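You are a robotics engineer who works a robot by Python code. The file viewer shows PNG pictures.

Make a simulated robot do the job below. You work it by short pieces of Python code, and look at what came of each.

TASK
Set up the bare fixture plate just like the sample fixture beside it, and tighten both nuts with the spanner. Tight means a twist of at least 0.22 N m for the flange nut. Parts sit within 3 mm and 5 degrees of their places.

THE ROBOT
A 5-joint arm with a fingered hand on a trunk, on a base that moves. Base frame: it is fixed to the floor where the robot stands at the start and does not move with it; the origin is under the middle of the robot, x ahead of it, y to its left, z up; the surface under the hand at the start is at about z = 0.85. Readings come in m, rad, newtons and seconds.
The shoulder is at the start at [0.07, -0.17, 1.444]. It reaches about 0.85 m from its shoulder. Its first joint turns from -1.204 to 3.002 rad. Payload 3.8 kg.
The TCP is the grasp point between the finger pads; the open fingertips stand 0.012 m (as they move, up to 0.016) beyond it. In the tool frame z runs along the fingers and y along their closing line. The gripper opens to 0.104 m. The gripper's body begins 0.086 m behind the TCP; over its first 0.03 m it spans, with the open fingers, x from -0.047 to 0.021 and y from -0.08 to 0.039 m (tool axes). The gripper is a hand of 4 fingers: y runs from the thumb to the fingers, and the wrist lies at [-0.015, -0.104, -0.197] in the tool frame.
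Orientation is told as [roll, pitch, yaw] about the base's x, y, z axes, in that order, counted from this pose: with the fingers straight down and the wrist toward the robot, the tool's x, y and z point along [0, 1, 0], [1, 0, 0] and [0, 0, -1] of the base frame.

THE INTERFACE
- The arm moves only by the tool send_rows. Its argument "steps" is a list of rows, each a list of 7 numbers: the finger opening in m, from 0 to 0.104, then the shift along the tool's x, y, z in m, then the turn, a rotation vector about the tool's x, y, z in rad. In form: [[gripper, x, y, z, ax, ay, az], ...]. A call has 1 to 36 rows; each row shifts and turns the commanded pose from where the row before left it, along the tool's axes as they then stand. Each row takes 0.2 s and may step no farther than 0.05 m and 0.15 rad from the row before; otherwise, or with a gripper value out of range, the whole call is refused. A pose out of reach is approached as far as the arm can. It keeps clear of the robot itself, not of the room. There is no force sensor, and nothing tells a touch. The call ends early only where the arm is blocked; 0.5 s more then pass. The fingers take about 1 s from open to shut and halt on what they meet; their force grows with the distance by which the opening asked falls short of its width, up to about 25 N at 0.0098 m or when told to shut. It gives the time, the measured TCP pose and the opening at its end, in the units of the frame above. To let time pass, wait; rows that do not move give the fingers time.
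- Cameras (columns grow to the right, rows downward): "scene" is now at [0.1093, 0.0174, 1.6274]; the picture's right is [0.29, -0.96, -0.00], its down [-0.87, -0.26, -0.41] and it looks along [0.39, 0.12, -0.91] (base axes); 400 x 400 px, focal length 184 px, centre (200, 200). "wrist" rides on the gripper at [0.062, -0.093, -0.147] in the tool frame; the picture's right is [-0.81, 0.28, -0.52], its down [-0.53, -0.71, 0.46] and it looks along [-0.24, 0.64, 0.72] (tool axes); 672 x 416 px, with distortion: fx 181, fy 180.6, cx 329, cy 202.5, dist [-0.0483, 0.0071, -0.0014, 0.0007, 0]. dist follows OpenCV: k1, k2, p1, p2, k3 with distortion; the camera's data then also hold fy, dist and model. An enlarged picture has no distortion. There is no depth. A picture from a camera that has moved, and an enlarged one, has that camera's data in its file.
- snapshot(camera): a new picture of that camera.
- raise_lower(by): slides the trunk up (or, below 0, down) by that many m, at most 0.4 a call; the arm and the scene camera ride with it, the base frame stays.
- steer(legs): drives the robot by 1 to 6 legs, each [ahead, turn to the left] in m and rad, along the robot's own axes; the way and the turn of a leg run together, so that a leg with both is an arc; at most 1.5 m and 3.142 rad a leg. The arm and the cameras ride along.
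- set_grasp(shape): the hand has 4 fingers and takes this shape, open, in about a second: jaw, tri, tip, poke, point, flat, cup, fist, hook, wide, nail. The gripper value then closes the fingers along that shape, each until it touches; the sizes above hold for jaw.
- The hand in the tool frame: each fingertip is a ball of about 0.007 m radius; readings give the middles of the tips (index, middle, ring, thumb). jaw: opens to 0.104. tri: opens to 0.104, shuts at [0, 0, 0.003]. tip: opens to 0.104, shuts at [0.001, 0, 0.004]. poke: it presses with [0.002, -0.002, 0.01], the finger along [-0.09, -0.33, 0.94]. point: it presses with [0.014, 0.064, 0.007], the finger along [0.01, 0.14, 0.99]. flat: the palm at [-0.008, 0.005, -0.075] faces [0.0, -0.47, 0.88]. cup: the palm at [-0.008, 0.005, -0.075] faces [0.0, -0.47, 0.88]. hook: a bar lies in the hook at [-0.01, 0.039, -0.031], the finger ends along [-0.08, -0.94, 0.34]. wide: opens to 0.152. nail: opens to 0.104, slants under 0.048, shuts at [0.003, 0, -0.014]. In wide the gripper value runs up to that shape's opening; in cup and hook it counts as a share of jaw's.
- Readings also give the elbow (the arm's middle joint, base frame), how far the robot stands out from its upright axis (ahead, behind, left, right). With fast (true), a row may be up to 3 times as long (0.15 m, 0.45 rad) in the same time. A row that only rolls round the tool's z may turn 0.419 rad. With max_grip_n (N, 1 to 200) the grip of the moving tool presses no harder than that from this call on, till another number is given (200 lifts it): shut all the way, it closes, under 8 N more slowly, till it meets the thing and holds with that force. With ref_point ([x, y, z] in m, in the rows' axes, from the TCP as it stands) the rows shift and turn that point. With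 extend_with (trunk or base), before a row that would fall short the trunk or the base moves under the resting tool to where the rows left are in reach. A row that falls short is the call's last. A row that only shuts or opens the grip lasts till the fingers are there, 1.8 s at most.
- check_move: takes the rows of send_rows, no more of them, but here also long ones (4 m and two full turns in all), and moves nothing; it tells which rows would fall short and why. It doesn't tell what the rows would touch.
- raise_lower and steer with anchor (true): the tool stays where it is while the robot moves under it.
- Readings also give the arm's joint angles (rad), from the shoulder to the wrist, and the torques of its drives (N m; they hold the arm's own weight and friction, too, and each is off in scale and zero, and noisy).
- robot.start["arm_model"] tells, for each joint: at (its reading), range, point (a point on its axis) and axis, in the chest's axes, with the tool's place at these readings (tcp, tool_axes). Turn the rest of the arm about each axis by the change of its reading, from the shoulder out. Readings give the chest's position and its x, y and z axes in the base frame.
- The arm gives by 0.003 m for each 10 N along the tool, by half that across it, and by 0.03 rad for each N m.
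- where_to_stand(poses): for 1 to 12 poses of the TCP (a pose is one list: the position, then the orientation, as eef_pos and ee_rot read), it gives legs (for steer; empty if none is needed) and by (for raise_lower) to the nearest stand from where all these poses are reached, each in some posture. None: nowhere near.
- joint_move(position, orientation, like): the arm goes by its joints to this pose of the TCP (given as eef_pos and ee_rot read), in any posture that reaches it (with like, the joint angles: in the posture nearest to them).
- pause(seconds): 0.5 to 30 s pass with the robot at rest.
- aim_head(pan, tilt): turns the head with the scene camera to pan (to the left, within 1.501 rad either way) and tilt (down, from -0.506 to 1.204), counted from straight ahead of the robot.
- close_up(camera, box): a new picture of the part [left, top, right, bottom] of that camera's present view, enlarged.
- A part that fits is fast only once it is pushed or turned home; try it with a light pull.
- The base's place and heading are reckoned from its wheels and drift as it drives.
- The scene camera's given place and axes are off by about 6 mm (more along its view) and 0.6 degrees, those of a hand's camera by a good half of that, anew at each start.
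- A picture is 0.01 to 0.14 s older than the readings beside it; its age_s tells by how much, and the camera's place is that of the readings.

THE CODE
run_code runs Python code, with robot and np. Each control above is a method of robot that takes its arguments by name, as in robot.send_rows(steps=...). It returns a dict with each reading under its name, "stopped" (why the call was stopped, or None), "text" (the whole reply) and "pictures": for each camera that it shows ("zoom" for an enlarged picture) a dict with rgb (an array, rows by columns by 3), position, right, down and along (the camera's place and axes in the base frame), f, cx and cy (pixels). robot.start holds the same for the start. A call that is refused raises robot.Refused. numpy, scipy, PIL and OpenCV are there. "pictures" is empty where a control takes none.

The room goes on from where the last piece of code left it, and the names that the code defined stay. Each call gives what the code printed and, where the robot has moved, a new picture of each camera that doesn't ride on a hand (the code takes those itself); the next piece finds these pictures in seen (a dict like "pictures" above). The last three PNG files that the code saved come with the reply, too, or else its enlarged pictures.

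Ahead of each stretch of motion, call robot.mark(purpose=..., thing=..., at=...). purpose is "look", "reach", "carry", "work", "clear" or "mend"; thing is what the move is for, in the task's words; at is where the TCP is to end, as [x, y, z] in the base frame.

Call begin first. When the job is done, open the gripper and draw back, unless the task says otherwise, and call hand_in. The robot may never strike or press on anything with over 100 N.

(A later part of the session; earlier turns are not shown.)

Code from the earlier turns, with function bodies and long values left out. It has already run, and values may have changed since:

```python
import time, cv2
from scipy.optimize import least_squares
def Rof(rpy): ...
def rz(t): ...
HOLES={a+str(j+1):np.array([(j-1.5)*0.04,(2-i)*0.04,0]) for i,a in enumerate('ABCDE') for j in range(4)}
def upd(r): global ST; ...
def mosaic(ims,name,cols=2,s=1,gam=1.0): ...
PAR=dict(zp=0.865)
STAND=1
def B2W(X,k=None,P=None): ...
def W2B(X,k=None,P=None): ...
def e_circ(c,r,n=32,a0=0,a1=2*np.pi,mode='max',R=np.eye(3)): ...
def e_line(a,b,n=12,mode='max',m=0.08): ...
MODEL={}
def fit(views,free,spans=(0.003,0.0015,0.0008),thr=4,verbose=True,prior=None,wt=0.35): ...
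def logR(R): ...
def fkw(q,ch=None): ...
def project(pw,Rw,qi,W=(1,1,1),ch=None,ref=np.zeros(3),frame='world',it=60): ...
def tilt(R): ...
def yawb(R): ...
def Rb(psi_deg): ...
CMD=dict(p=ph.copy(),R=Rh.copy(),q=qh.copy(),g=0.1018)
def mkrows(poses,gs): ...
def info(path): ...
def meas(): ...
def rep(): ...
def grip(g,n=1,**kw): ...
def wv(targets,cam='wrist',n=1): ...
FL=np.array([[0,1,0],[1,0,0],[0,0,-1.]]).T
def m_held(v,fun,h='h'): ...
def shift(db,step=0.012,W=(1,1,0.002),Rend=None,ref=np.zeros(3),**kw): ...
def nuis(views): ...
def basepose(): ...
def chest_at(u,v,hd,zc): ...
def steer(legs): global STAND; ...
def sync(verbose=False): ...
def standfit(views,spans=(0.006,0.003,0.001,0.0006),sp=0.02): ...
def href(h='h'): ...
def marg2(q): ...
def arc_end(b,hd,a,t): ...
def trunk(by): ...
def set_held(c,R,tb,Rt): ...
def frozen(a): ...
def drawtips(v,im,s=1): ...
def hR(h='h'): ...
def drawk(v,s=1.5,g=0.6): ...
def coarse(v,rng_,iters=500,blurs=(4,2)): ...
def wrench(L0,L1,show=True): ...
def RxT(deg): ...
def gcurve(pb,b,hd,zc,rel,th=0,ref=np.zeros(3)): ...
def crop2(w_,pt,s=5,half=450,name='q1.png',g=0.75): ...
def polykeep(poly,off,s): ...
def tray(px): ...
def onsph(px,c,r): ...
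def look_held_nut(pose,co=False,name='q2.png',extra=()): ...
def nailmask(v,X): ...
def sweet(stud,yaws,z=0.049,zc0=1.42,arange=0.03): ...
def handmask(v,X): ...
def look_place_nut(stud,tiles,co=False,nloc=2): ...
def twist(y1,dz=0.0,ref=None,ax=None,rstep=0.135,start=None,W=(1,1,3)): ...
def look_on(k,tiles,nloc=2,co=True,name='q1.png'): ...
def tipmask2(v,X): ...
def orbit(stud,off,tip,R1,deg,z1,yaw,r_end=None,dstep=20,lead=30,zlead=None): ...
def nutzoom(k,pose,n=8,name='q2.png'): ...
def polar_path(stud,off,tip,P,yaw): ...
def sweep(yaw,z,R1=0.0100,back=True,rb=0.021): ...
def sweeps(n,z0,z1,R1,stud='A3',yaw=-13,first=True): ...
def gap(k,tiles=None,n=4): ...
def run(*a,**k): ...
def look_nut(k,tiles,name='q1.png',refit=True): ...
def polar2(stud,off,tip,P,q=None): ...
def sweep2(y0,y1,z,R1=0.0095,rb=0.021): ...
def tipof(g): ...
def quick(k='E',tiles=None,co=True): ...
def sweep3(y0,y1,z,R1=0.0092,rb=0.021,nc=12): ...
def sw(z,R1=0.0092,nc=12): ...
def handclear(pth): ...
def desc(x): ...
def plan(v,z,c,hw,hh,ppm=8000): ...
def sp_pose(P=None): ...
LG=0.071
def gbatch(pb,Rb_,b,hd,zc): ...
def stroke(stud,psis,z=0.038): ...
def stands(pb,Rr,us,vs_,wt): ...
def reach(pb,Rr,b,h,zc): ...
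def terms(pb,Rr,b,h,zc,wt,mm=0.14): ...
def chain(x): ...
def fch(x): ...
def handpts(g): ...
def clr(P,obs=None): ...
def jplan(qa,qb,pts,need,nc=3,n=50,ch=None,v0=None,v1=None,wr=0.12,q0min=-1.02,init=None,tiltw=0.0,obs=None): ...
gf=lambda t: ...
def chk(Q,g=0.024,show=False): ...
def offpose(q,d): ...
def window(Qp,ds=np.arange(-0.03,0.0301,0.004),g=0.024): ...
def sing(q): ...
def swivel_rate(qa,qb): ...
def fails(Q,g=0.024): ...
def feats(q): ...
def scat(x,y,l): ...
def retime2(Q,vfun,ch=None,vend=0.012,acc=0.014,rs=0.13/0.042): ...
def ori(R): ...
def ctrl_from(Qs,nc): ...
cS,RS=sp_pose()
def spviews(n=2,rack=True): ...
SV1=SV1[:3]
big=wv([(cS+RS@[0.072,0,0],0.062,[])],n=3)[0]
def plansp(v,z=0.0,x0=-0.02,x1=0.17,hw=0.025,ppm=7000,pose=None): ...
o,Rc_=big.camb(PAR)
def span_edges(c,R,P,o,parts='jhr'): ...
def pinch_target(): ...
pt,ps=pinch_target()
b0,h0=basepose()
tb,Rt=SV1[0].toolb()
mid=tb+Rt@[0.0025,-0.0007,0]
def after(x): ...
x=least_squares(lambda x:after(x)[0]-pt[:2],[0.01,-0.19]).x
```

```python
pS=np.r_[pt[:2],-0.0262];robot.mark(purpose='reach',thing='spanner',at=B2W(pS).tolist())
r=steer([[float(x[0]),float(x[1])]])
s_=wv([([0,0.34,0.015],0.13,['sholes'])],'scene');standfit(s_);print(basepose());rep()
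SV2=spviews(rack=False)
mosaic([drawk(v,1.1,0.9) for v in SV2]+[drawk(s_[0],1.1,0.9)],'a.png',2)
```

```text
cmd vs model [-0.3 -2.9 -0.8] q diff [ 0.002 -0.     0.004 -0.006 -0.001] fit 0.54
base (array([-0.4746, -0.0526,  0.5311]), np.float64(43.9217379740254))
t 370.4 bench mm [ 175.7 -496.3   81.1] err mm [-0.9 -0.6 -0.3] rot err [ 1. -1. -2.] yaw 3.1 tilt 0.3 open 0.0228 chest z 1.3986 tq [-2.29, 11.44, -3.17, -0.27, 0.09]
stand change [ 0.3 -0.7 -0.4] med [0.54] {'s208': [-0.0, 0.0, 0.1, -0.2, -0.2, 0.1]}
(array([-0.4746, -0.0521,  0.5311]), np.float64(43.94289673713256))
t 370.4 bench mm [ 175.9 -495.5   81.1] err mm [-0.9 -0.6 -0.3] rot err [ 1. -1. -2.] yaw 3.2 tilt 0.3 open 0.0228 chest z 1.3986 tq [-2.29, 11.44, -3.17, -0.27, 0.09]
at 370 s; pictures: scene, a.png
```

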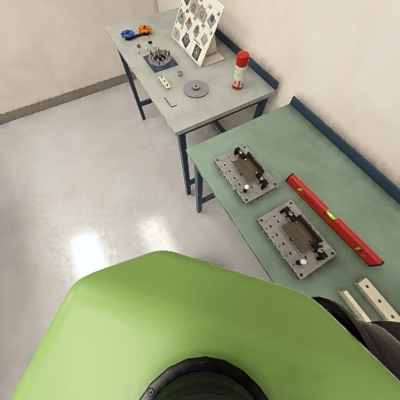

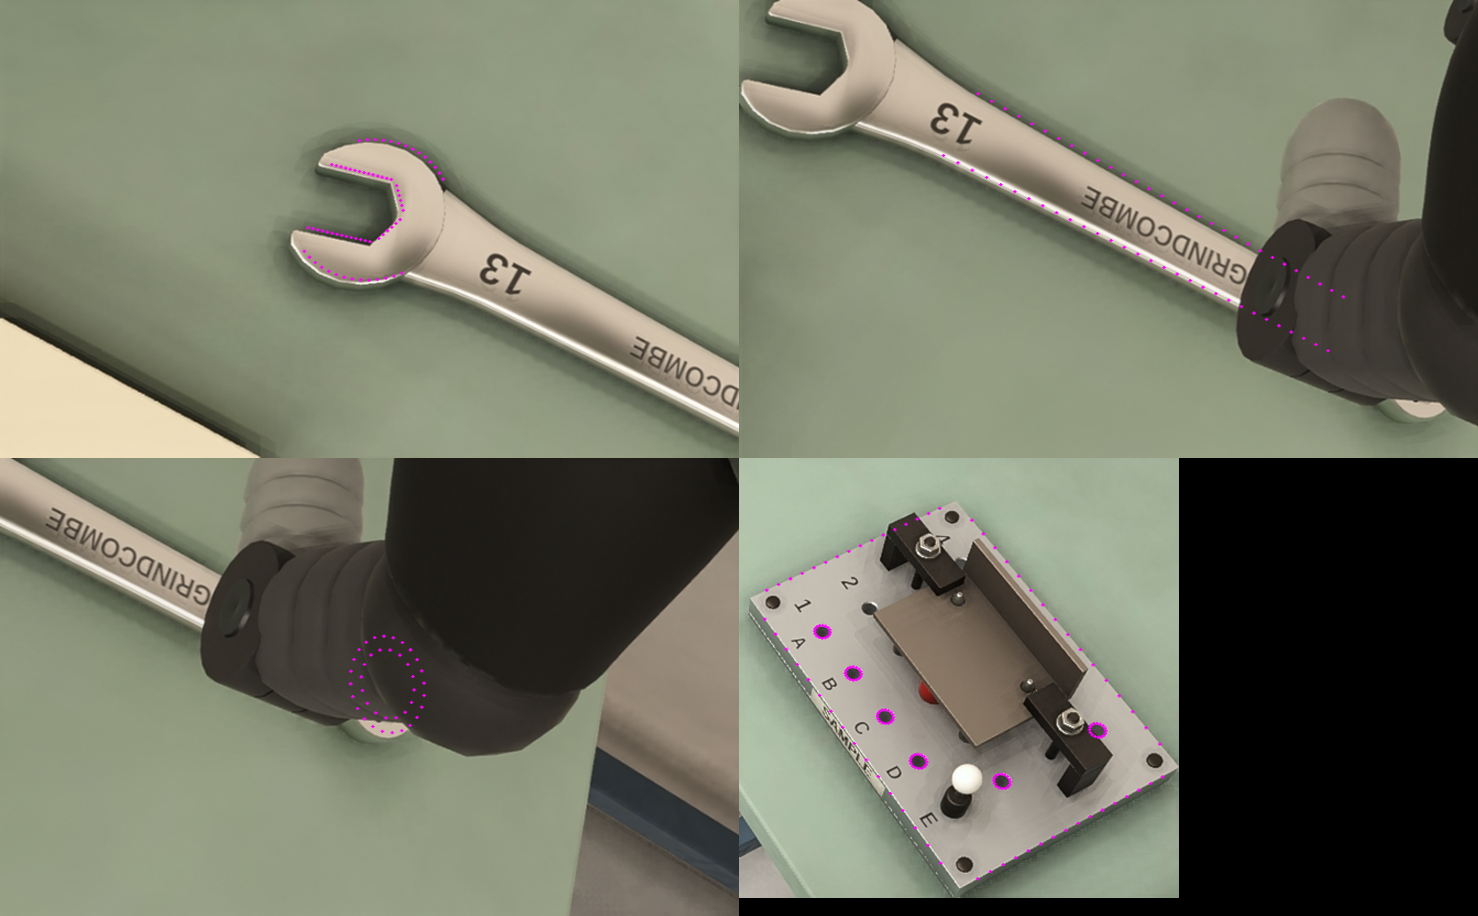

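```python
r=trunk(-0.095)
SV3=spviews(rack=False)
for v in SV2+SV3: v.keep=handmask
mosaic([drawk(v,1.1,0.9) for v in SV3[:2]]+[drawk(v,1.1,0.9) for v in SV2[:2]],'a.png',2)
```

```text
t 372.0 bench mm [ 176.1 -495.9  -11.8] err mm [-0.7 -1.   1.8] rot err [-2. -2.  3.] yaw 3.4 tilt 0.2 open 0.0228 chest z 1.3056 tq [-1.14, 10.81, -3.16, -0.28, 0.02]
at 372 s; pictures: scene, a.png
```

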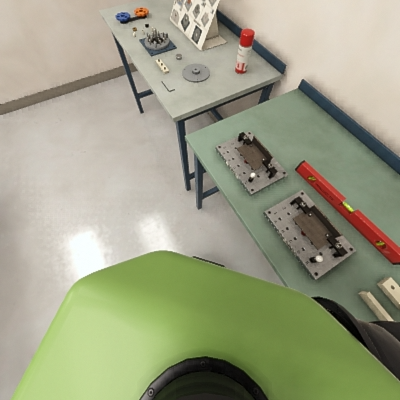

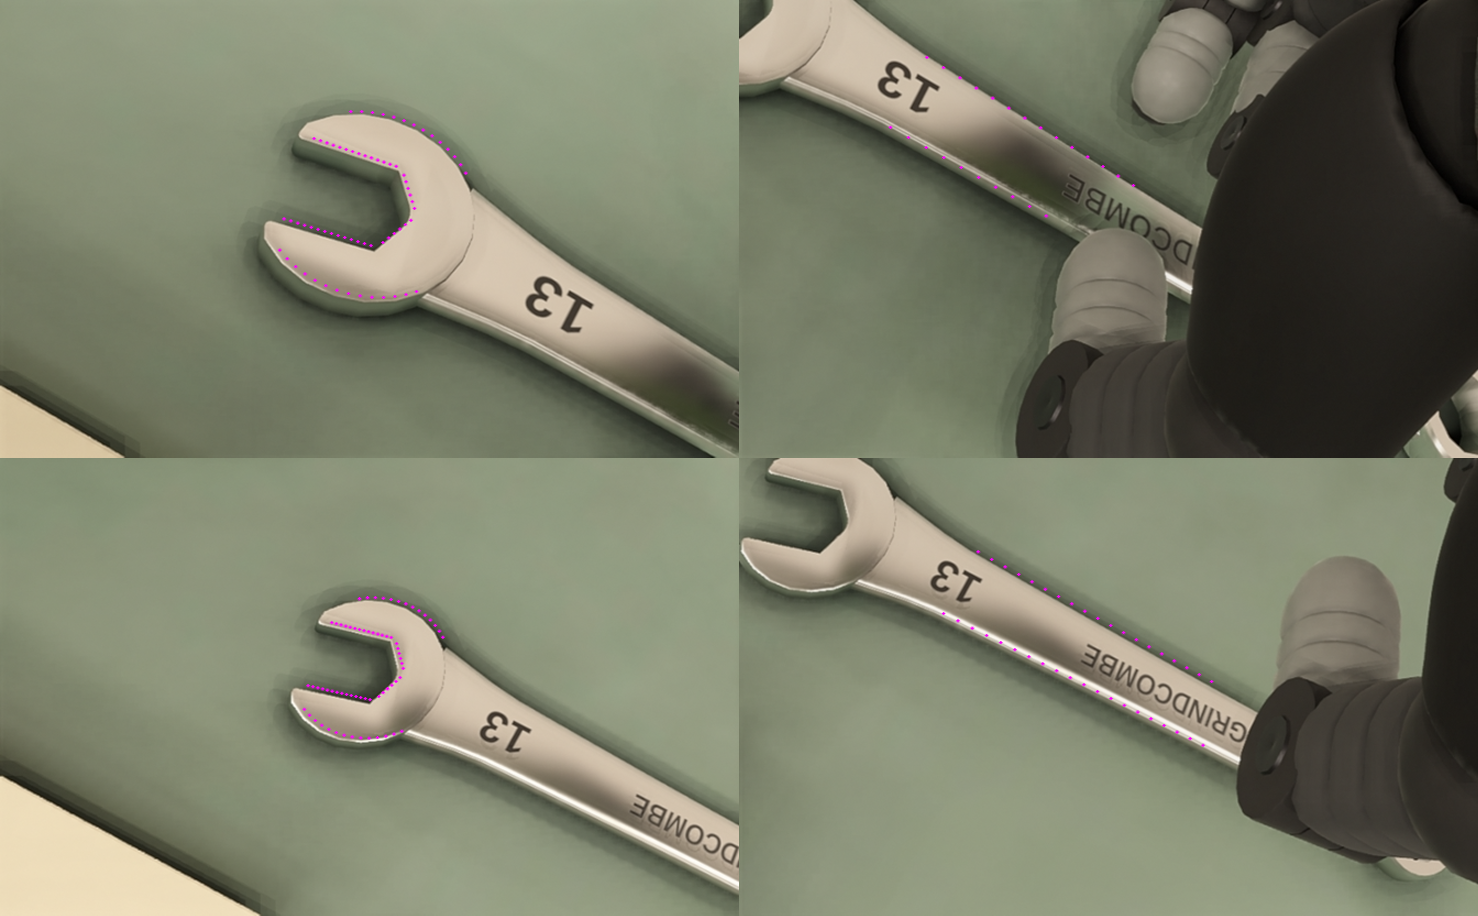

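```python
def jaw_bottom(c,R,P,o):
    T=lambda *a:c+R@np.array(a);oc=frozen(R.T@(o-c));E=[];W_,A,Z=P['jW'],P['jA'],P['jT'];Rj=R@rz(A);J=lambda *a:c+Rj@np.array(a);oj=rz(-0.25)@oc
    x1=P['jD']-W_*np.tan(np.pi/6);s=-1 if oj[1]>0 else 1
    E.append(e_line(J(-P['jTip'],s*W_,-Z),J(x1,s*W_,-Z),12,'near',0.08))
    a0,a1=(-2.0,-0.9) if s>0 else (1.05,2.3)
    E.append(e_circ(T(P['jC'],P['jCy'],-Z),P['jR'],12,a0,a1,'near',R));return E
MODEL['spb']=lambda P,o:jaw_bottom(*sp_pose(P),P,o)
VV=SV1+SV2[:2]+SV3[:2];nu=nuis(VV);nu.update({f'n{SV1[0].pose}_{j}':0.0015 for j in range(3)})
base={'ju':.003,'jv':.003,'jz':.002,'ja':.02}
fit(VV,{**base,**nu},(0.001,0.0006,0.0004),prior={k:0 for k in nu},thr=2.5)
shape={'jL':.002,'jo':.0005,'jo2':.0005,'jh':.0005,'jh2':.0005,'jC':.0005,'jCy':.0005,'jR':.0005,'jW':.0003,'jA':.02,'jD':.0005}
fit(VV,{**base,**shape,**nu},(0.0004,0.0003),prior={k:0 for k in nu},thr=2.5)
SV3[0].objs=['spj','spb']
im0=crop2(SV3[0],sp_pose()[0],3,400,None,0.7)
mosaic([im0,drawtips(SV3[1],drawk(SV3[1],1.3,0.8),1.3)],'a.png',2)
tb,Rt=SV3[0].toolb();pt,ps=pinch_target();print(tb,yawb(meas()[1]),pt,ps,Rt.T@(pt-tb),ST['fingertips'])
```

```text
views [(66, 0.32), (60, 0.72), (38, 0.58), (67, 0.72), (37, 1.08), (68, 0.32), (17, 2.49)]
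ju=168.44(0.56)  jv=-424.54(0.56)  jz=-17.08(0.60)  ja=-1503.66(1.05)
views [(66, 0.38), (60, 0.64), (38, 0.4), (67, 0.59), (38, 1.01), (68, 0.29), (14, 1.75)]
ju=168.71(0.63)  jv=-424.58(0.64)  jz=-17.82(0.88)  ja=-1505.01(1.24)  jL=151.06(0.56)  jo=1.99(0.09)  jo2=0.36(0.06)  jh=7.26(0.05)  jh2=6.25(0.06)  jC=1.26(0.33)  jCy=0.37(0.09)  jR=14.70(0.06)  jW=6.78(0.03)  jA=254.69(5.27)  jD=7.59(0.34)
[ 0.1758 -0.4964 -0.0133] 3.4421172895380696 [ 0.1747 -0.4953 -0.017 ] 2.793989610538759 [ 0.0012 -0.001   0.0037] [[0.0025, 0.0188, -0.0132], [-0.0096, -0.0037, -0.0474], [-0.0252, -0.007, -0.0553], [0.0022, -0.0202, -0.015]]
at 372 s; pictures: a.png
```

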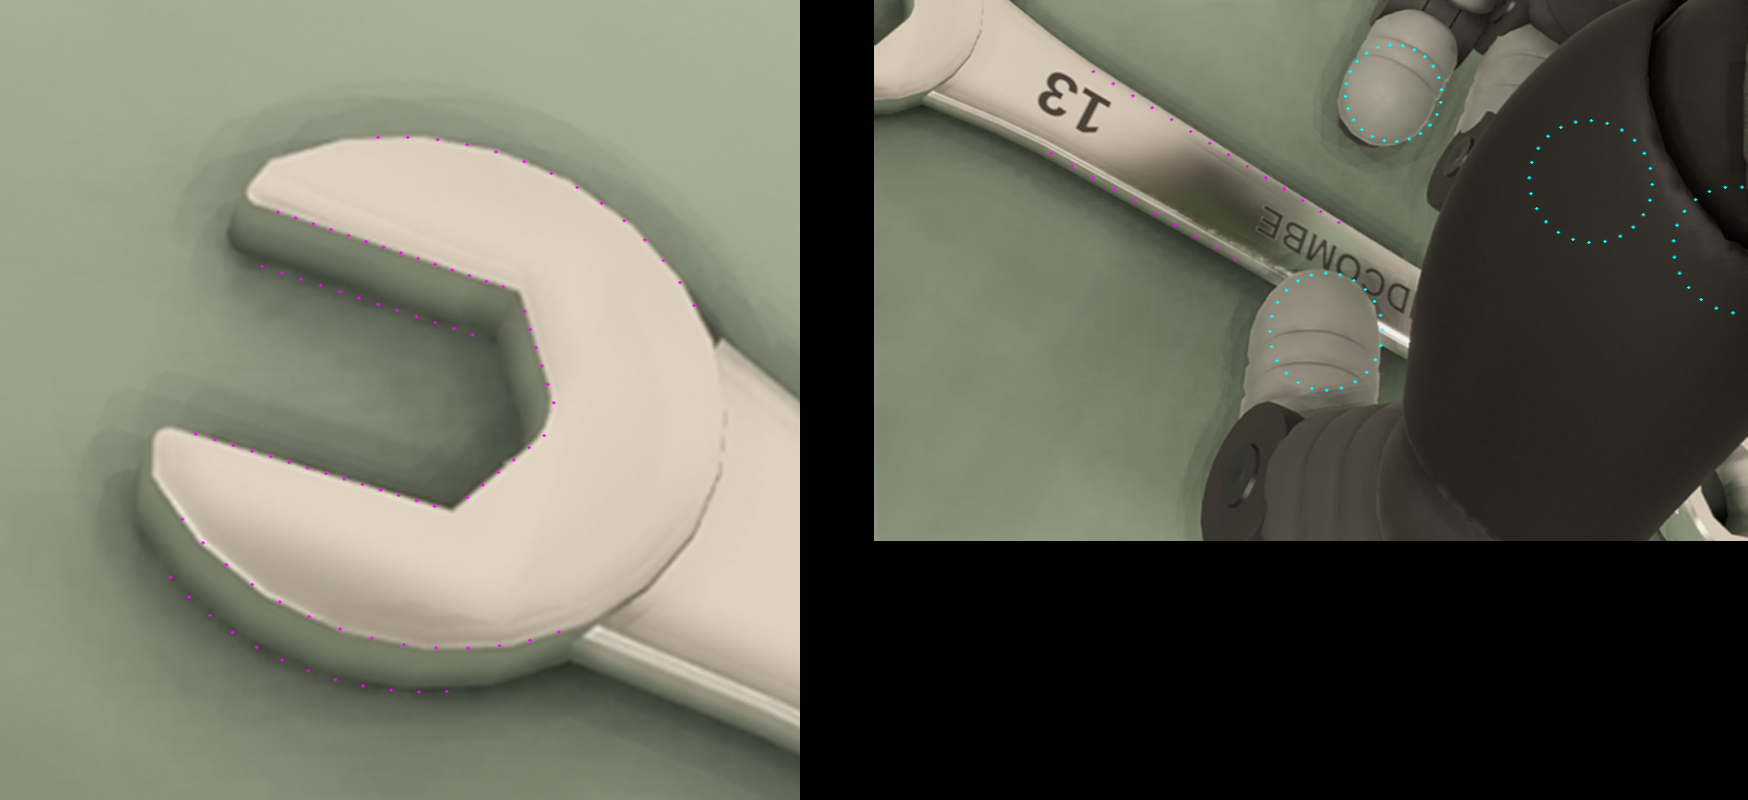

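```python
PAR['jz']+=PAR['jT']-0.0025;PAR['jT']=0.0025
SP0=dict(ju=PAR['ju'],jv=PAR['jv'],jz=PAR['jz'],ja=PAR['ja'],jp=PAR['jp'])
print('cmd',W2B(CMD['p']),yawb(CMD['R']),tilt(CMD['R']))
for W_ in [(1,1,0.002),(1,1,1),(1,1,4)]:
    pth=shift([0,0,-0.0115],W=W_,Rend=Rb(2.9),step=0.006);info(pth);print(np.degrees(logR(Rb(yawb(pth[-1][1])).T@pth[-1][1])),fails([o[2] for o in pth]))
```

```text
cmd [ 0.1768 -0.4949 -0.0137] 3.2811362757516105 0.2993452696673404
rows 5 margin 0.22 maxtilt 1.6 end [ 0.1768 -0.4949 -0.0252] yaw -3.1 tilt 1.6 q [-0.92  1.28  0.82  0.26  1.94]
[-1.619   0.1701  0.    ] ([], '')
rows 3 margin 0.24 maxtilt 2.5 end [ 0.1768 -0.4949 -0.0251] yaw 2.3 tilt 2.5 q [-0.88  1.26  0.78  0.32  1.82]
[-2.2824 -1.0154  0.    ] ([], '')
rows 3 margin 0.24 maxtilt 2.6 end [ 0.1768 -0.4949 -0.0251] yaw 2.9 tilt 2.6 q [-0.87  1.26  0.77  0.33  1.81]
[-2.3791 -1.103   0.    ] ([], '')
at 372 s; pictures: scene
```

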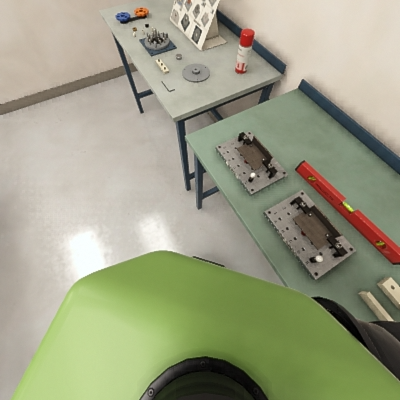

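```python
L0=dict(ST);r=trunk(-0.0125);L1=dict(ST);wrench(L0,L1);print(ST['fingertips'])
SV4=spviews(rack=False)[:2]
for v in SV4: v.keep=handmask
pz=SV4[0].pose;loc={f'n{pz}_{k}':(0.002 if k<3 else 0.0015) for k in range(6)}
fit(SV4,loc,(0.001,0.0006,0.0004),prior={k:PAR[k.replace(pz,SV3[0].pose)] for k in loc},thr=2.5,verbose=False)
tb,Rt=SV4[0].toolb();pt,ps=pinch_target();print(tb,Rt.T@(pt-tb))
mosaic([drawk(SV4[0],1.2,0.8),drawtips(SV4[1],drawk(SV4[1],1.2,0.8),1.2)],'a.png',2)
```

```text
t 372.7 bench mm [ 177.6 -495.4  -25. ] err mm [ 0.8 -0.4  1.2] rot err [-1. -0.  3.] yaw 3.4 tilt 0.3 open 0.023 chest z 1.2898 tq [-2.11, 10.25, -3.07, -0.15, 0.01]
tcp [ 1.9  0.1 -0.6] [-0.37  0.18  0.08 -0.01  0.01]
index [ 1.8  0.1 -0.6] [-0.42  0.11  0.08 -0.01  0.02]
middle [ 2.   0.  -0.6] [-0.34  0.24  0.08 -0.   -0.  ]
thumb [ 1.9  0.1 -0.6] [-0.36  0.17  0.08 -0.01  0.01]
ringk [ 2.5 -0.3 -1.2] [-0.42  0.13  0.09 -0.01 -0.02]
pip [ 2.2  0.  -0.6] [-0.41  0.21  0.08 -0.    0.01]
palm [ 2.6 -0.9 -1.9] [-0.56 -0.14  0.08  0.01 -0.05]
thenar [ 2.3 -0.1 -0.8] [-0.4   0.2   0.08 -0.01  0.  ]
cam [ 1.3 -0.1 -0.9] [-0.75 -0.35  0.08 -0.01  0.02]
[[0.0027, 0.0181, -0.0136], [-0.0096, -0.0037, -0.0474], [-0.0252, -0.007, -0.0553], [0.0022, -0.0202, -0.015]]
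[ 0.1771 -0.4961 -0.0255] [ 0.001  -0.0024 -0.0088]
at 373 s; pictures: scene, a.png
```

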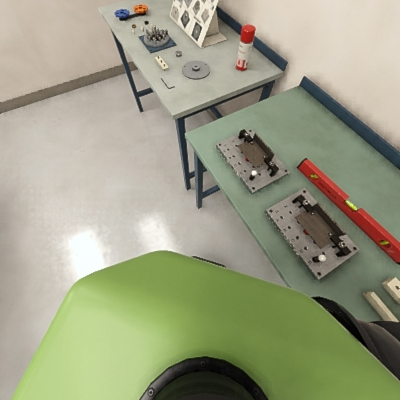

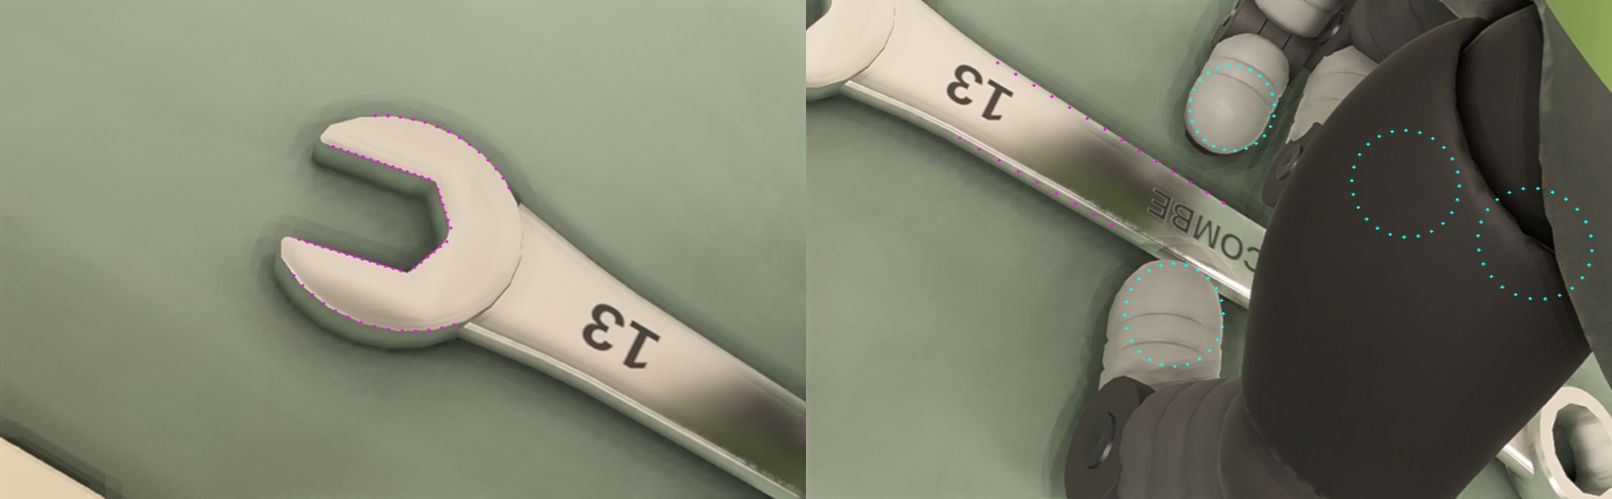

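```python
pth=shift([-0.0007,0,-0.0015],W=(1,1,1),nmin=1);info(pth)
rows=mkrows([o[:2] for o in pth],[0.024]*len(pth))+[[0,0,0,0,0,0,0]]
r=upd(robot.send_rows(steps=rows,max_grip_n=5));CMD['g']=0.0;sync();rep();print(r['stopped'],ST['fingertips']);L2=dict(ST);wrench(L0,L2)
SV5=spviews(rack=False)[:2]
for v in SV5: v.keep=handmask
pz=SV5[0].pose
for k in range(6): PAR[f'n{pz}_{k}']=PAR[f'n{SV4[0].pose}_{k}']
mosaic([drawk(SV5[0],1.2,0.8),drawtips(SV5[1],drawk(SV5[1],1.2,0.8),1.2)],'a.png',2)
```

```text
rows 1 margin 0.22 maxtilt 0.3 end [ 0.1761 -0.495  -0.0277] yaw 3.3 tilt 0.3 q [-0.93  1.3   0.76  0.4   1.88]
t 373.6 bench mm [ 177.5 -495.8  -25.2] err mm [ 1.4 -0.9  2.3] rot err [-2. -2.  3.] yaw 3.4 tilt 0.2 open 0.0137 chest z 1.2902 tq [-2.27, 8.8, -2.83, -0.03, 0.0]
None [[0.003, 0.0124, -0.0142], [-0.0096, -0.0037, -0.0474], [-0.0252, -0.007, -0.0553], [0.0018, -0.0142, -0.015]]
tcp [3.1 0.1 0.9] [-0.02 -0.18 -0.02 -0.01  0.02]
index [2.8 0.  0.7] [-0.11 -0.38 -0.01 -0.01  0.04]
middle [3.1 0.2 1. ] [ 0.06 -0.03 -0.01  0.   -0.  ]
thumb [3.1 0.  0.9] [-0.03 -0.18 -0.03 -0.01  0.02]
ringk [ 3.6 -0.2  0.2] [-0.1  -0.22  0.02 -0.   -0.06]
pip [3.3 0.1 0.9] [-0.   -0.09  0.01  0.01  0.03]
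palm [ 3.1 -0.7 -0. ] [-0.49 -0.66 -0.02  0.05 -0.1 ]
thenar [ 3.9 -0.2  0.4] [-0.07 -0.09 -0.01 -0.01  0.01]
cam [ 2.5 -0.8 -1. ] [-0.8  -1.49  0.06 -0.01  0.05]
at 374 s; pictures: scene, a.png
```

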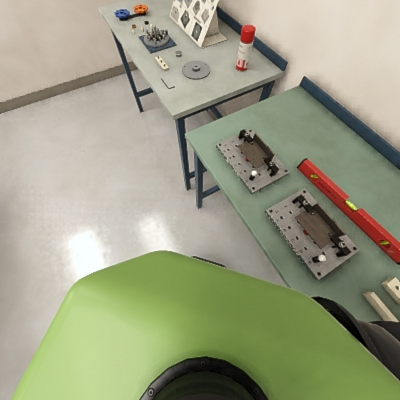

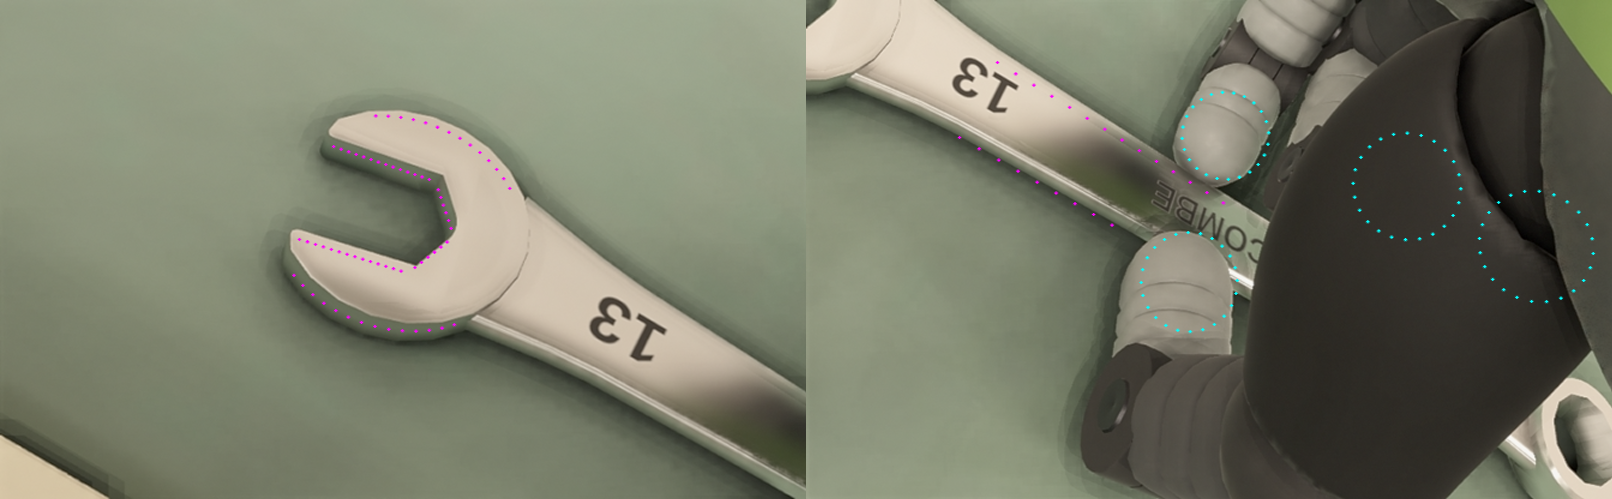

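```python
r=grip(0.0,max_grip_n=18)
SV6=spviews(rack=False)
for v in SV6: v.keep=handmask
pz=SV6[0].pose
for k in range(6): PAR[f'n{pz}_{k}']=PAR[f'n{SV4[0].pose}_{k}']
mosaic([drawk(SV6[0],1.2,0.8),drawtips(SV6[1],drawk(SV6[1],1.2,0.8),1.2),drawk(SV6[2],1.2,0.8)],'a.png',2)
```

```text
t 374.3 bench mm [ 176.8 -494.5  -25. ] err mm [0.7 0.4 2.5] rot err [-2. -2.  3.] yaw 3.4 tilt 0.2 open 0.0104 chest z 1.2902 tq [-2.68, 8.96, -2.17, 0.3, 0.04]
tips [[2.7, 11.5, -15.0], [-8.4, -4.6, -51.1], [-24.3, -7.1, -58.9], [1.4, -13.6, -16.1]]
at 374 s; pictures: scene, a.png
```

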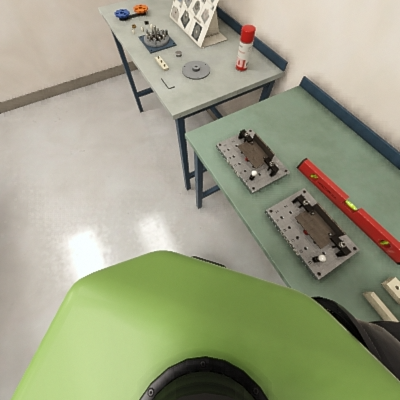

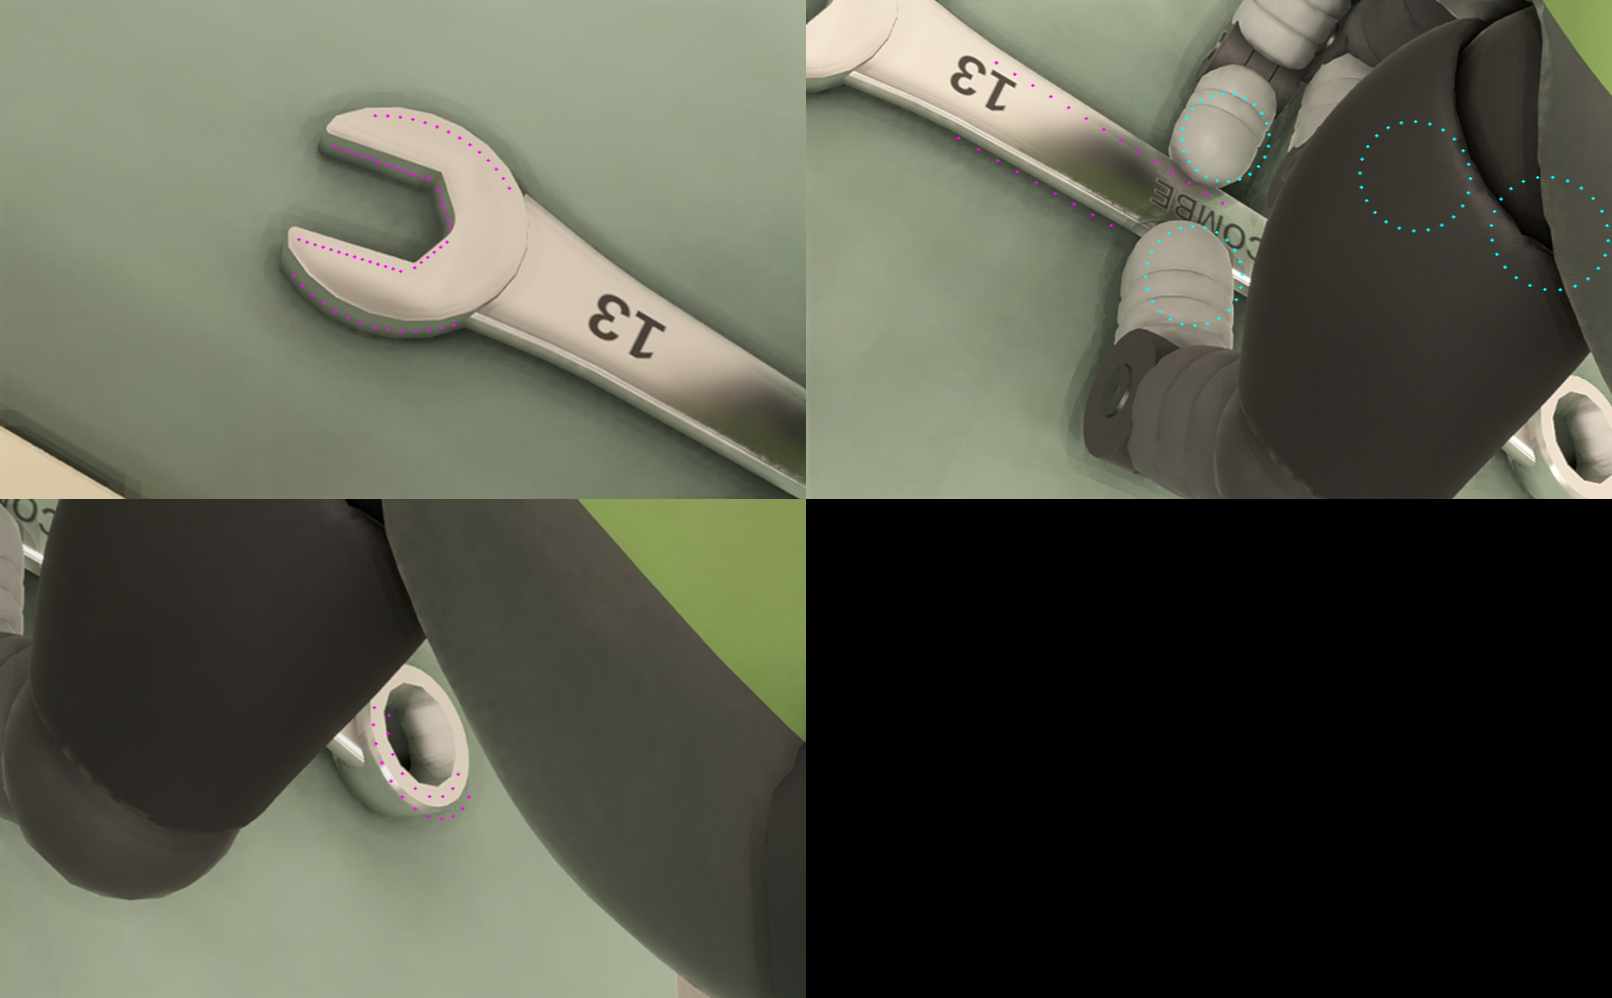

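```python
print(FL)
tb,Rt=SV6[0].toolb();c,R=sp_pose();set_held(c+[0.0015,0,0],R,tb,Rt)
def hviews(n=2,bottom=True):
    tb,Rt=W2B(meas()[0]),rz(-PAR[f'sa{STAND}'])@meas()[1];c=tb+Rt@href();R=Rt@hR()
    vs=wv([(c+R@[0.008,0,0],0.018,[]),(c+R@[0.045,0,0],0.025,[]),(c+R@[0.15,0,0],0.015,[])],n=n)
    for v,pt in zip(vs,'jhr'):
        v.objs=[m_held(v,(lambda pt:lambda c,R,P,o:span_edges(c,R,P,o,pt))(pt))];v.keep=handmask
    if bottom: vs[0].objs.append(m_held(vs[0],jaw_bottom))
    vs[2].keep=None
    return vs
HV=hviews(bottom=False)
HP={'hx':.003,'hy':.003,'hz':.002,'ha':.02,'hb':.02,'hc':.03}
coarse(HV[2],{'hc':0.005},iters=60)
fit(HV,HP,(0.0012,0.0006,0.0004,0.0003),thr=2.5);print(href()*1e3,np.degrees([PAR['ha'],PAR['hb'],PAR['hc']]))
mosaic([drawk(v,1.1,0.8) for v in HV],'a.png',2)
```

```text
[[ 0.  1.  0.]
 [ 1.  0.  0.]
 [ 0.  0. -1.]]
held [71.931  -2.801  -7.9017] [-0.5742 -0.8174 89.504 ]
views [(68, 0.31), (15, 2.27), (36, 0.26)]
hx=72.11(0.05)  hy=-2.62(0.26)  hz=-7.83(0.40)  ha=-10.85(5.86)  hb=-7.54(3.01)  hc=1560.65(1.69)
[72.1149 -2.6226 -7.8301] [-0.6215 -0.4321 89.4185]
at 374 s; pictures: a.png
```

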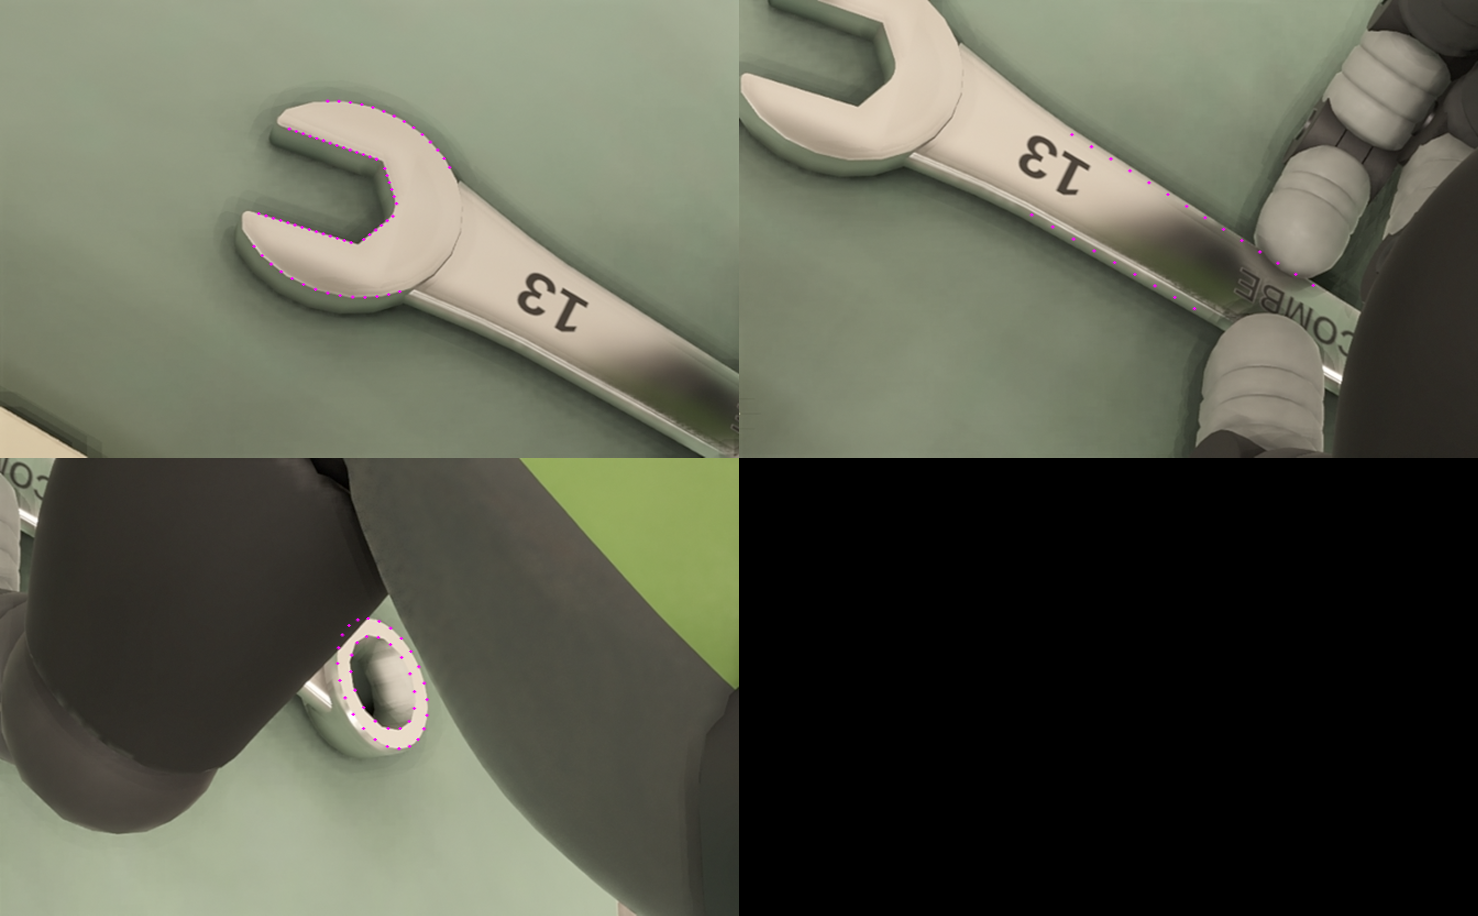

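```python
ZJ=0.0448
def stroke2(stud,psis,back=0.0):
    Rr=np.array([Rof([0,0,np.radians(p_)]) for p_ in psis]);j=HOLES[stud]+[0,0,ZJ]
    return j-Rr@(href()-back*np.array([-np.cos(0.26),np.sin(0.26),0])),Rr
b0,h0=basepose()
def evalstand(stud,psis,b,h,zc):
    pb,Rr=stroke2(stud,psis);q,g,ok=gbatch(pb,Rr,b,h,zc);return q,np.degrees(g),ok
psE=np.array([47.7,35,20,5,-10]);wt=np.array([1,1,1,0.7,0.3]);pbE,RrE=stroke2('E3',psE);res=[]
for a_ in np.arange(-0.2,0.1,0.02):
    def f(x):
        b,h=arc_end(b0,h0,a_,x[0]);return terms(pbE,RrE,b,h,x[1],wt)
    s_=least_squares(f,[0.15,1.39]);b,h=arc_end(b0,h0,a_,s_.x[0]);q,g,ok=evalstand('E3',psE,b,h,s_.x[1])
    print('a %.2f t %.1f zc %.3f'%(a_,np.degrees(s_.x[0]),s_.x[1]),b.round(3),'h %.1f'%h,g.round(1),'m %.2f'%marg2(q).min(),q[0].round(2),q[-1].round(2))
print(ST['trunk travel left (down, up)'])
```

```text
a -0.20 t 37.1 zc 1.480 [-0.565 -0.225] h 81.1 [ 1.8 -1.4 -1.4  1.3  5.2] m 0.31 [-0.74  1.    1.17 -0.02  1.44] [-0.74  0.9   1.6  -1.04  2.14]
a -0.18 t 33.4 zc 1.467 [-0.561 -0.206] h 77.4 [ 1.8 -1.4 -1.5  1.2  5. ] m 0.29 [-0.77  1.05  1.25 -0.05  1.43] [-0.75  0.92  1.67 -1.06  2.12]
a -0.16 t 29.6 zc 1.455 [-0.556 -0.186] h 73.6 [ 1.9 -1.5 -1.5  1.1  4.6] m 0.27 [-0.79  1.09  1.33 -0.08  1.43] [-0.76  0.95  1.73 -1.09  2.09]
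a -0.14 t 25.9 zc 1.444 [-0.55  -0.167] h 69.9 [ 2.  -1.6 -1.6  1.1  4.3] m 0.26 [-0.81  1.13  1.4  -0.1   1.43] [-0.77  0.97  1.8  -1.11  2.05]
a -0.12 t 22.2 zc 1.433 [-0.542 -0.149] h 66.2 [ 2.1 -1.6 -1.7  1.   3.9] m 0.24 [-0.83  1.18  1.47 -0.12  1.42] [-0.77  0.98  1.86 -1.13  2.01]
a -0.10 t 18.6 zc 1.423 [-0.534 -0.131] h 62.6 [ 2.3 -1.7 -1.8  0.8  3.4] m 0.23 [-0.84  1.21  1.53 -0.14  1.41] [-0.77  0.99  1.91 -1.16  1.97]
a -0.08 t 15.1 zc 1.413 [-0.524 -0.113] h 59.1 [ 2.6 -1.9 -1.9  0.7  2.8] m 0.22 [-0.85  1.25  1.59 -0.16  1.4 ] [-0.77  0.99  1.96 -1.18  1.93]
a -0.06 t 11.8 zc 1.405 [-0.513 -0.097] h 55.8 [ 2.9 -2.  -2.1  0.4  2.1] m 0.21 [-0.85  1.27  1.64 -0.17  1.38] [-0.76  0.99  2.01 -1.19  1.88]
a -0.04 t 8.6 zc 1.398 [-0.501 -0.081] h 52.6 [ 3.2 -2.1 -2.3  0.1  1.3] m 0.21 [-0.85  1.3   1.69 -0.19  1.36] [-0.76  0.98  2.06 -1.21  1.83]
a -0.02 t 0.4 zc 1.336 [-0.488 -0.065] h 44.4 [ 1.5 -1.  -1.1  2.2  7.5] m 0.16 [-0.9   1.57  1.88 -0.28  1.53] [-0.7   1.12  2.25 -1.34  1.79]
a -0.00 t -2.1 zc 1.333 [-0.474 -0.051] h 41.9 [ 2.  -0.9 -1.6  1.4  6.3] m 0.16 [-0.89  1.57  1.92 -0.29  1.49] [-0.71  1.1   2.29 -1.35  1.75]
a 0.02 t -4.7 zc 1.329 [-0.459 -0.038] h 39.3 [ 2.6 -0.8 -2.1  0.7  5.1] m 0.16 [-0.89  1.57  1.97 -0.31  1.46] [-0.72  1.08  2.33 -1.36  1.7 ]
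a 0.04 t -3.1 zc 1.377 [-0.445 -0.024] h 40.9 [ 4.7 -2.7 -3.3 -1.8 -2.5] m 0.19 [-0.86  1.35  1.87 -0.25  1.26] [-0.78  0.92  2.22 -1.23  1.62]
a 0.06 t -9.8 zc 1.323 [-0.428 -0.013] h 34.2 [ 3.5 -0.7 -3.3  0.3  2.5] m 0.12 [-0.88  1.57  2.04 -0.33  1.39] [-0.73  1.02  2.4  -1.37  1.6 ]
a 0.08 t -12.6 zc 1.322 [-0.411 -0.002] h 31.4 [ 3.9 -0.8 -4.   1.1  1. ] m 0.09 [-0.88  1.57  2.08 -0.34  1.35] [-0.73  0.96  2.42 -1.37  1.5 ]
a 0.10 t -15.5 zc 1.324 [-0.394  0.008] h 28.5 [ 4.2 -1.  -4.8  1.8 -0.6] m 0.07 [-0.88  1.57  2.1  -0.33  1.31] [-0.72  0.89  2.44 -1.36  1.39]
[-0.743, 0.197]
at 374 s; pictures: none, as the robot has not moved
```

```python
psA=np.array([-52,-62,-75,-88,-100]);wtA=np.array([1,1,1,0.6,0.25]);pbA,RrA=stroke2('A3',psA)
for u in np.arange(-0.72,-0.47,0.04):
    line=''
    for v in np.arange(-0.25,0.11,0.05):
        best=None
        for hi in (55,75):
            s_=least_squares(lambda x:terms(pbA,RrA,(u,v),x[0],x[1],wtA),[hi+np.degrees(np.arctan2(0.06-v,-0.03-u))-10,1.42],x_scale=[10,0.05],bounds=([0,1.25],[140,1.485]))
            if best is None or s_.cost<best.cost: best=s_
        line+=' | %4.1f h%3.0f z%.2f'%(np.abs(best.fun).max(),*best.x)
    print('%.2f'%u,line)
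```

```text
-0.72  | 23.1 h 81 z1.25 | 17.4 h 75 z1.28 | 13.2 h 70 z1.31 |  9.6 h 65 z1.34 |  6.6 h 61 z1.36 |  3.8 h 57 z1.37 |  3.5 h 53 z1.39 |  3.6 h 49 z1.40
-0.68  | 17.8 h 79 z1.30 | 13.3 h 74 z1.34 |  9.4 h 70 z1.37 |  6.0 h 66 z1.39 |  2.9 h 62 z1.41 |  1.6 h 58 z1.42 |  1.5 h 55 z1.45 |  1.6 h 52 z1.46
-0.64  | 14.2 h 79 z1.35 |  9.7 h 75 z1.38 |  6.1 h 71 z1.41 |  2.6 h 67 z1.43 |  0.9 h 64 z1.45 |  0.9 h 60 z1.46 |  0.8 h 56 z1.46 |  0.7 h 53 z1.48
-0.60  | 10.1 h 80 z1.39 |  6.9 h 76 z1.43 |  3.0 h 73 z1.45 |  2.2 h 70 z1.47 |  2.2 h 66 z1.48 |  2.0 h 62 z1.48 |  1.7 h 58 z1.48 |  1.3 h 53 z1.48
-0.56  |  8.4 h 81 z1.43 |  4.0 h 78 z1.46 |  3.3 h 75 z1.48 |  3.3 h 71 z1.48 |  3.2 h 68 z1.48 |  3.6 h 64 z1.48 |  3.4 h 59 z1.48 |  2.7 h 55 z1.48
-0.52  |  5.8 h 83 z1.46 |  4.1 h 80 z1.48 |  4.2 h 77 z1.48 |  5.2 h 73 z1.48 |  5.9 h 70 z1.48 |  5.8 h 66 z1.48 |  5.3 h 62 z1.48 |  4.4 h 57 z1.48
-0.48  |  4.9 h 85 z1.48 |  5.0 h 82 z1.48 |  6.5 h 79 z1.48 |  7.4 h 76 z1.48 |  7.6 h 73 z1.48 |  7.2 h 69 z1.48 |  6.4 h 65 z1.48 |  5.1 h 61 z1.48
at 374 s; pictures: none, as the robot has not moved
```

```python
for u in np.arange(-0.68,-0.47,0.04):
    line=''
    for v in np.arange(-0.30,0.01,0.05):
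        best=None
        for hi in (55,75):
            s_=least_squares(lambda x:terms(pbE,RrE,(u,v),x[0],x[1],wt),[hi+np.degrees(np.arctan2(-0.13-v,0.05-u))-5,1.44],x_scale=[10,0.05],bounds=([0,1.25],[140,1.485]))
            if best is None or s_.cost<best.cost: best=s_
        line+=' | %4.1f h%3.0f z%.2f'%(np.abs(best.fun).max(),*best.x)
    print('%.2f'%u,line)
def tilts(stud,psis,b,h,zc,W=(1,1,30)):
    pb,Rr=stroke2(stud,psis);q,g,ok=gbatch(pb,Rr,b,h,zc);ch=chest_at(b[0],b[1],h,zc);out=[]
    for ps,qi in zip(psis,q):
        qq=project(B2W(HOLES[stud]+[0,0,ZJ]),Rb(ps),qi,W,ch,href());R=fkw(qq,ch)[1];w=np.degrees(logR(Rb(yawb(R)).T@R));out.append('%.0f: roll %.1f pitch %.1f'%(yawb(R),w[0],w[1]))
    print(b,h,zc,' | '.join(out),q[0].round(2),q[-1].round(2))
tilts('E3',psE,(-0.556,-0.186),73.6,1.455);tilts('E3',psE,(-0.542,-0.149),66.2,1.433)
tilts('A3',psA,(-0.56,-0.15),75,1.48);tilts('A3',psA,(-0.60,-0.10),70,1.47);tilts('A3',psA,(-0.64,-0.05),64,1.45)
```

```text
-0.68  | 11.4 h 91 z1.41 | 11.3 h 87 z1.41 | 12.4 h 82 z1.42 | 14.8 h 77 z1.41 | 18.7 h 72 z1.41 | 18.9 h 77 z1.43 | 24.0 h 76 z1.43
-0.64  |  5.6 h 95 z1.45 |  4.2 h 90 z1.45 |  3.9 h 85 z1.45 |  5.6 h 79 z1.45 |  8.2 h 74 z1.44 | 11.8 h 69 z1.44 | 16.9 h 64 z1.43
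-0.60  |  3.8 h 96 z1.48 |  2.8 h 89 z1.48 |  2.4 h 82 z1.47 |  3.1 h 75 z1.45 |  4.4 h 70 z1.45 |  6.3 h 67 z1.45 |  9.2 h 65 z1.46
-0.56  |  2.8 h 90 z1.48 |  1.7 h 84 z1.48 |  1.8 h 76 z1.46 |  2.4 h 69 z1.44 |  3.6 h 63 z1.43 |  5.1 h 60 z1.44 |  6.8 h 58 z1.45
-0.52  |  1.1 h 85 z1.48 |  1.0 h 78 z1.45 |  1.2 h 70 z1.43 |  1.7 h 63 z1.42 |  2.9 h 57 z1.41 |  4.6 h 53 z1.42 |  6.2 h 51 z1.43
-0.48  |  0.5 h 80 z1.44 |  0.5 h 72 z1.42 |  0.7 h 65 z1.40 |  1.2 h 58 z1.39 |  2.0 h 52 z1.38 |  4.0 h 47 z1.39 |  5.9 h 45 z1.41
(-0.556, -0.186) 73.6 1.455 48: roll -1.3 pitch -0.4 | 35: roll 1.2 pitch 0.0 | 20: roll 1.1 pitch -0.3 | 5: roll -0.7 pitch 0.3 | -10: roll -2.7 pitch 1.3 [-0.8   1.09  1.33 -0.08  1.43] [-0.76  0.95  1.73 -1.09  2.09]
(-0.542, -0.149) 66.2 1.433 48: roll -1.5 pitch -0.5 | 35: roll 1.2 pitch 0.0 | 20: roll 1.2 pitch -0.4 | 5: roll -0.6 pitch 0.3 | -10: roll -2.3 pitch 0.9 [-0.83  1.17  1.47 -0.12  1.42] [-0.77  0.98  1.86 -1.14  2.01]
(-0.56, -0.15) 75 1.48 -52: roll 1.6 pitch -0.6 | -62: roll 0.7 pitch -0.3 | -75: roll -1.1 pitch 0.6 | -88: roll -3.5 pitch 2.5 | -100: roll -6.2 pitch 3.9 [-0.02  0.49  1.39 -1.74  2.14] [ 0.41  0.44  0.81 -1.88  2.69]
(-0.6, -0.1) 70 1.47 -52: roll 0.5 pitch -0.1 | -62: roll 0.2 pitch -0.1 | -75: roll -1.0 pitch 0.5 | -88: roll -2.8 pitch 1.7 | -100: roll -4.9 pitch 2.8 [-0.03  0.55  1.39 -1.68  2.06] [ 0.41  0.46  0.82 -1.87  2.6 ]
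(-0.64, -0.05) 64 1.45 -52: roll -0.1 pitch 0.0 | -62: roll 0.2 pitch -0.1 | -75: roll -0.1 pitch 0.0 | -88: roll -1.2 pitch 0.5 | -100: roll -2.6 pitch 1.2 [-0.    0.6   1.38 -1.65  1.94] [ 0.45  0.48  0.82 -1.88  2.5 ]
at 374 s; pictures: none, as the robot has not moved
```

```python
def pair(x):
    bE,hE=arc_end(b0,h0,x[0],x[1]);bA,hA=arc_end(bE,hE,x[2],x[3]);return bE,hE,bA,hA
wt=np.array([1.3,1,1,0.6,0.2]);wtA=np.array([1.5,1,0.8,0.3,0.1])
def f(x):
    bE,hE,bA,hA=pair(x);return np.r_[terms(pbE,RrE,bE,hE,x[4],wt),terms(pbA,RrA,bA,hA,x[4],wtA),3*x[0],3*x[2]]
s_=least_squares(f,[-0.2,0.64,0.08,-0.1,1.475],bounds=([-0.5,-2,-0.5,-2,1.3],[0.5,2,0.5,2,1.48]));XP=s_.x;print(XP)
bE,hE,bA,hA=pair(XP);tilts('E3',psE,bE,hE,XP[4]);tilts('A3',psA,bA,hA,XP[4])
def pair2(x):
    bE,hE=arc_end(b0,h0,x[5],0);bE,hE=arc_end(bE,hE,x[0],x[1]);bA,hA=arc_end(bE,hE,x[2],x[3]);return bE,hE,bA,hA
def f2(x):
    bE,hE,bA,hA=pair2(x);return np.r_[terms(pbE,RrE,bE,hE,x[4],wt),terms(pbA,RrA,bA,hA,x[4],wtA),3*x[0],3*x[2],3*x[5]]
s2=least_squares(f2,[-0.15,0.64,0.08,-0.1,1.475,-0.05],bounds=([-0.5,-2,-0.5,-2,1.3,-0.4],[0,2,0.5,2,1.48,0]));XP2=s2.x;print(XP2,s_.cost,s2.cost)
bE,hE,bA,hA=pair2(XP2);tilts('E3',psE,bE,hE,XP2[4]);tilts('A3',psA,bA,hA,XP2[4])
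```

```text
[-0.2272  0.7149  0.0886 -0.1374  1.48  ]
[-0.5699 -0.2517] 84.96084399079226 1.479999999999999 48: roll -0.7 pitch -0.2 | 35: roll 1.2 pitch -0.1 | 20: roll 0.6 pitch -0.2 | 5: roll -1.6 pitch 0.9 | -10: roll -4.2 pitch 2.4 [-0.75  1.    1.13 -0.02  1.49] [-0.75  0.92  1.57 -1.03  2.21]
[-0.5561 -0.1642] 77.08940170399855 1.479999999999999 -52: roll 0.8 pitch -0.3 | -62: roll -0.2 pitch 0.1 | -75: roll -2.0 pitch 1.2 | -88: roll -4.4 pitch 3.2 | -100: roll -7.5 pitch 2.5 [-0.02  0.5   1.37 -1.74  2.17] [ 0.42  0.45  0.78 -1.87  2.7 ]
[-0.1407  0.739   0.1034 -0.2156  1.4777 -0.0874] 13.969972726689564 12.932974602411166
[-0.5947 -0.2364] 86.33957255243598 1.4777060638125774 48: roll -0.8 pitch -0.3 | 35: roll 1.5 pitch -0.0 | 20: roll 1.0 pitch -0.4 | 5: roll -1.8 pitch 1.1 | -10: roll -5.1 pitch 3.6 [-0.75  1.    0.98  0.11  1.51] [-0.82  0.98  1.5  -0.92  2.31]
[-0.577  -0.1347] 73.98840422874099 1.4777060638125774 -52: roll 0.6 pitch -0.2 | -62: roll -0.1 pitch 0.0 | -75: roll -1.6 pitch 0.9 | -88: roll -3.8 pitch 2.5 | -100: roll -6.2 pitch 3.3 [-0.03  0.52  1.38 -1.71  2.12] [ 0.41  0.46  0.79 -1.87  2.66]
at 374 s; pictures: none, as the robot has not moved
```

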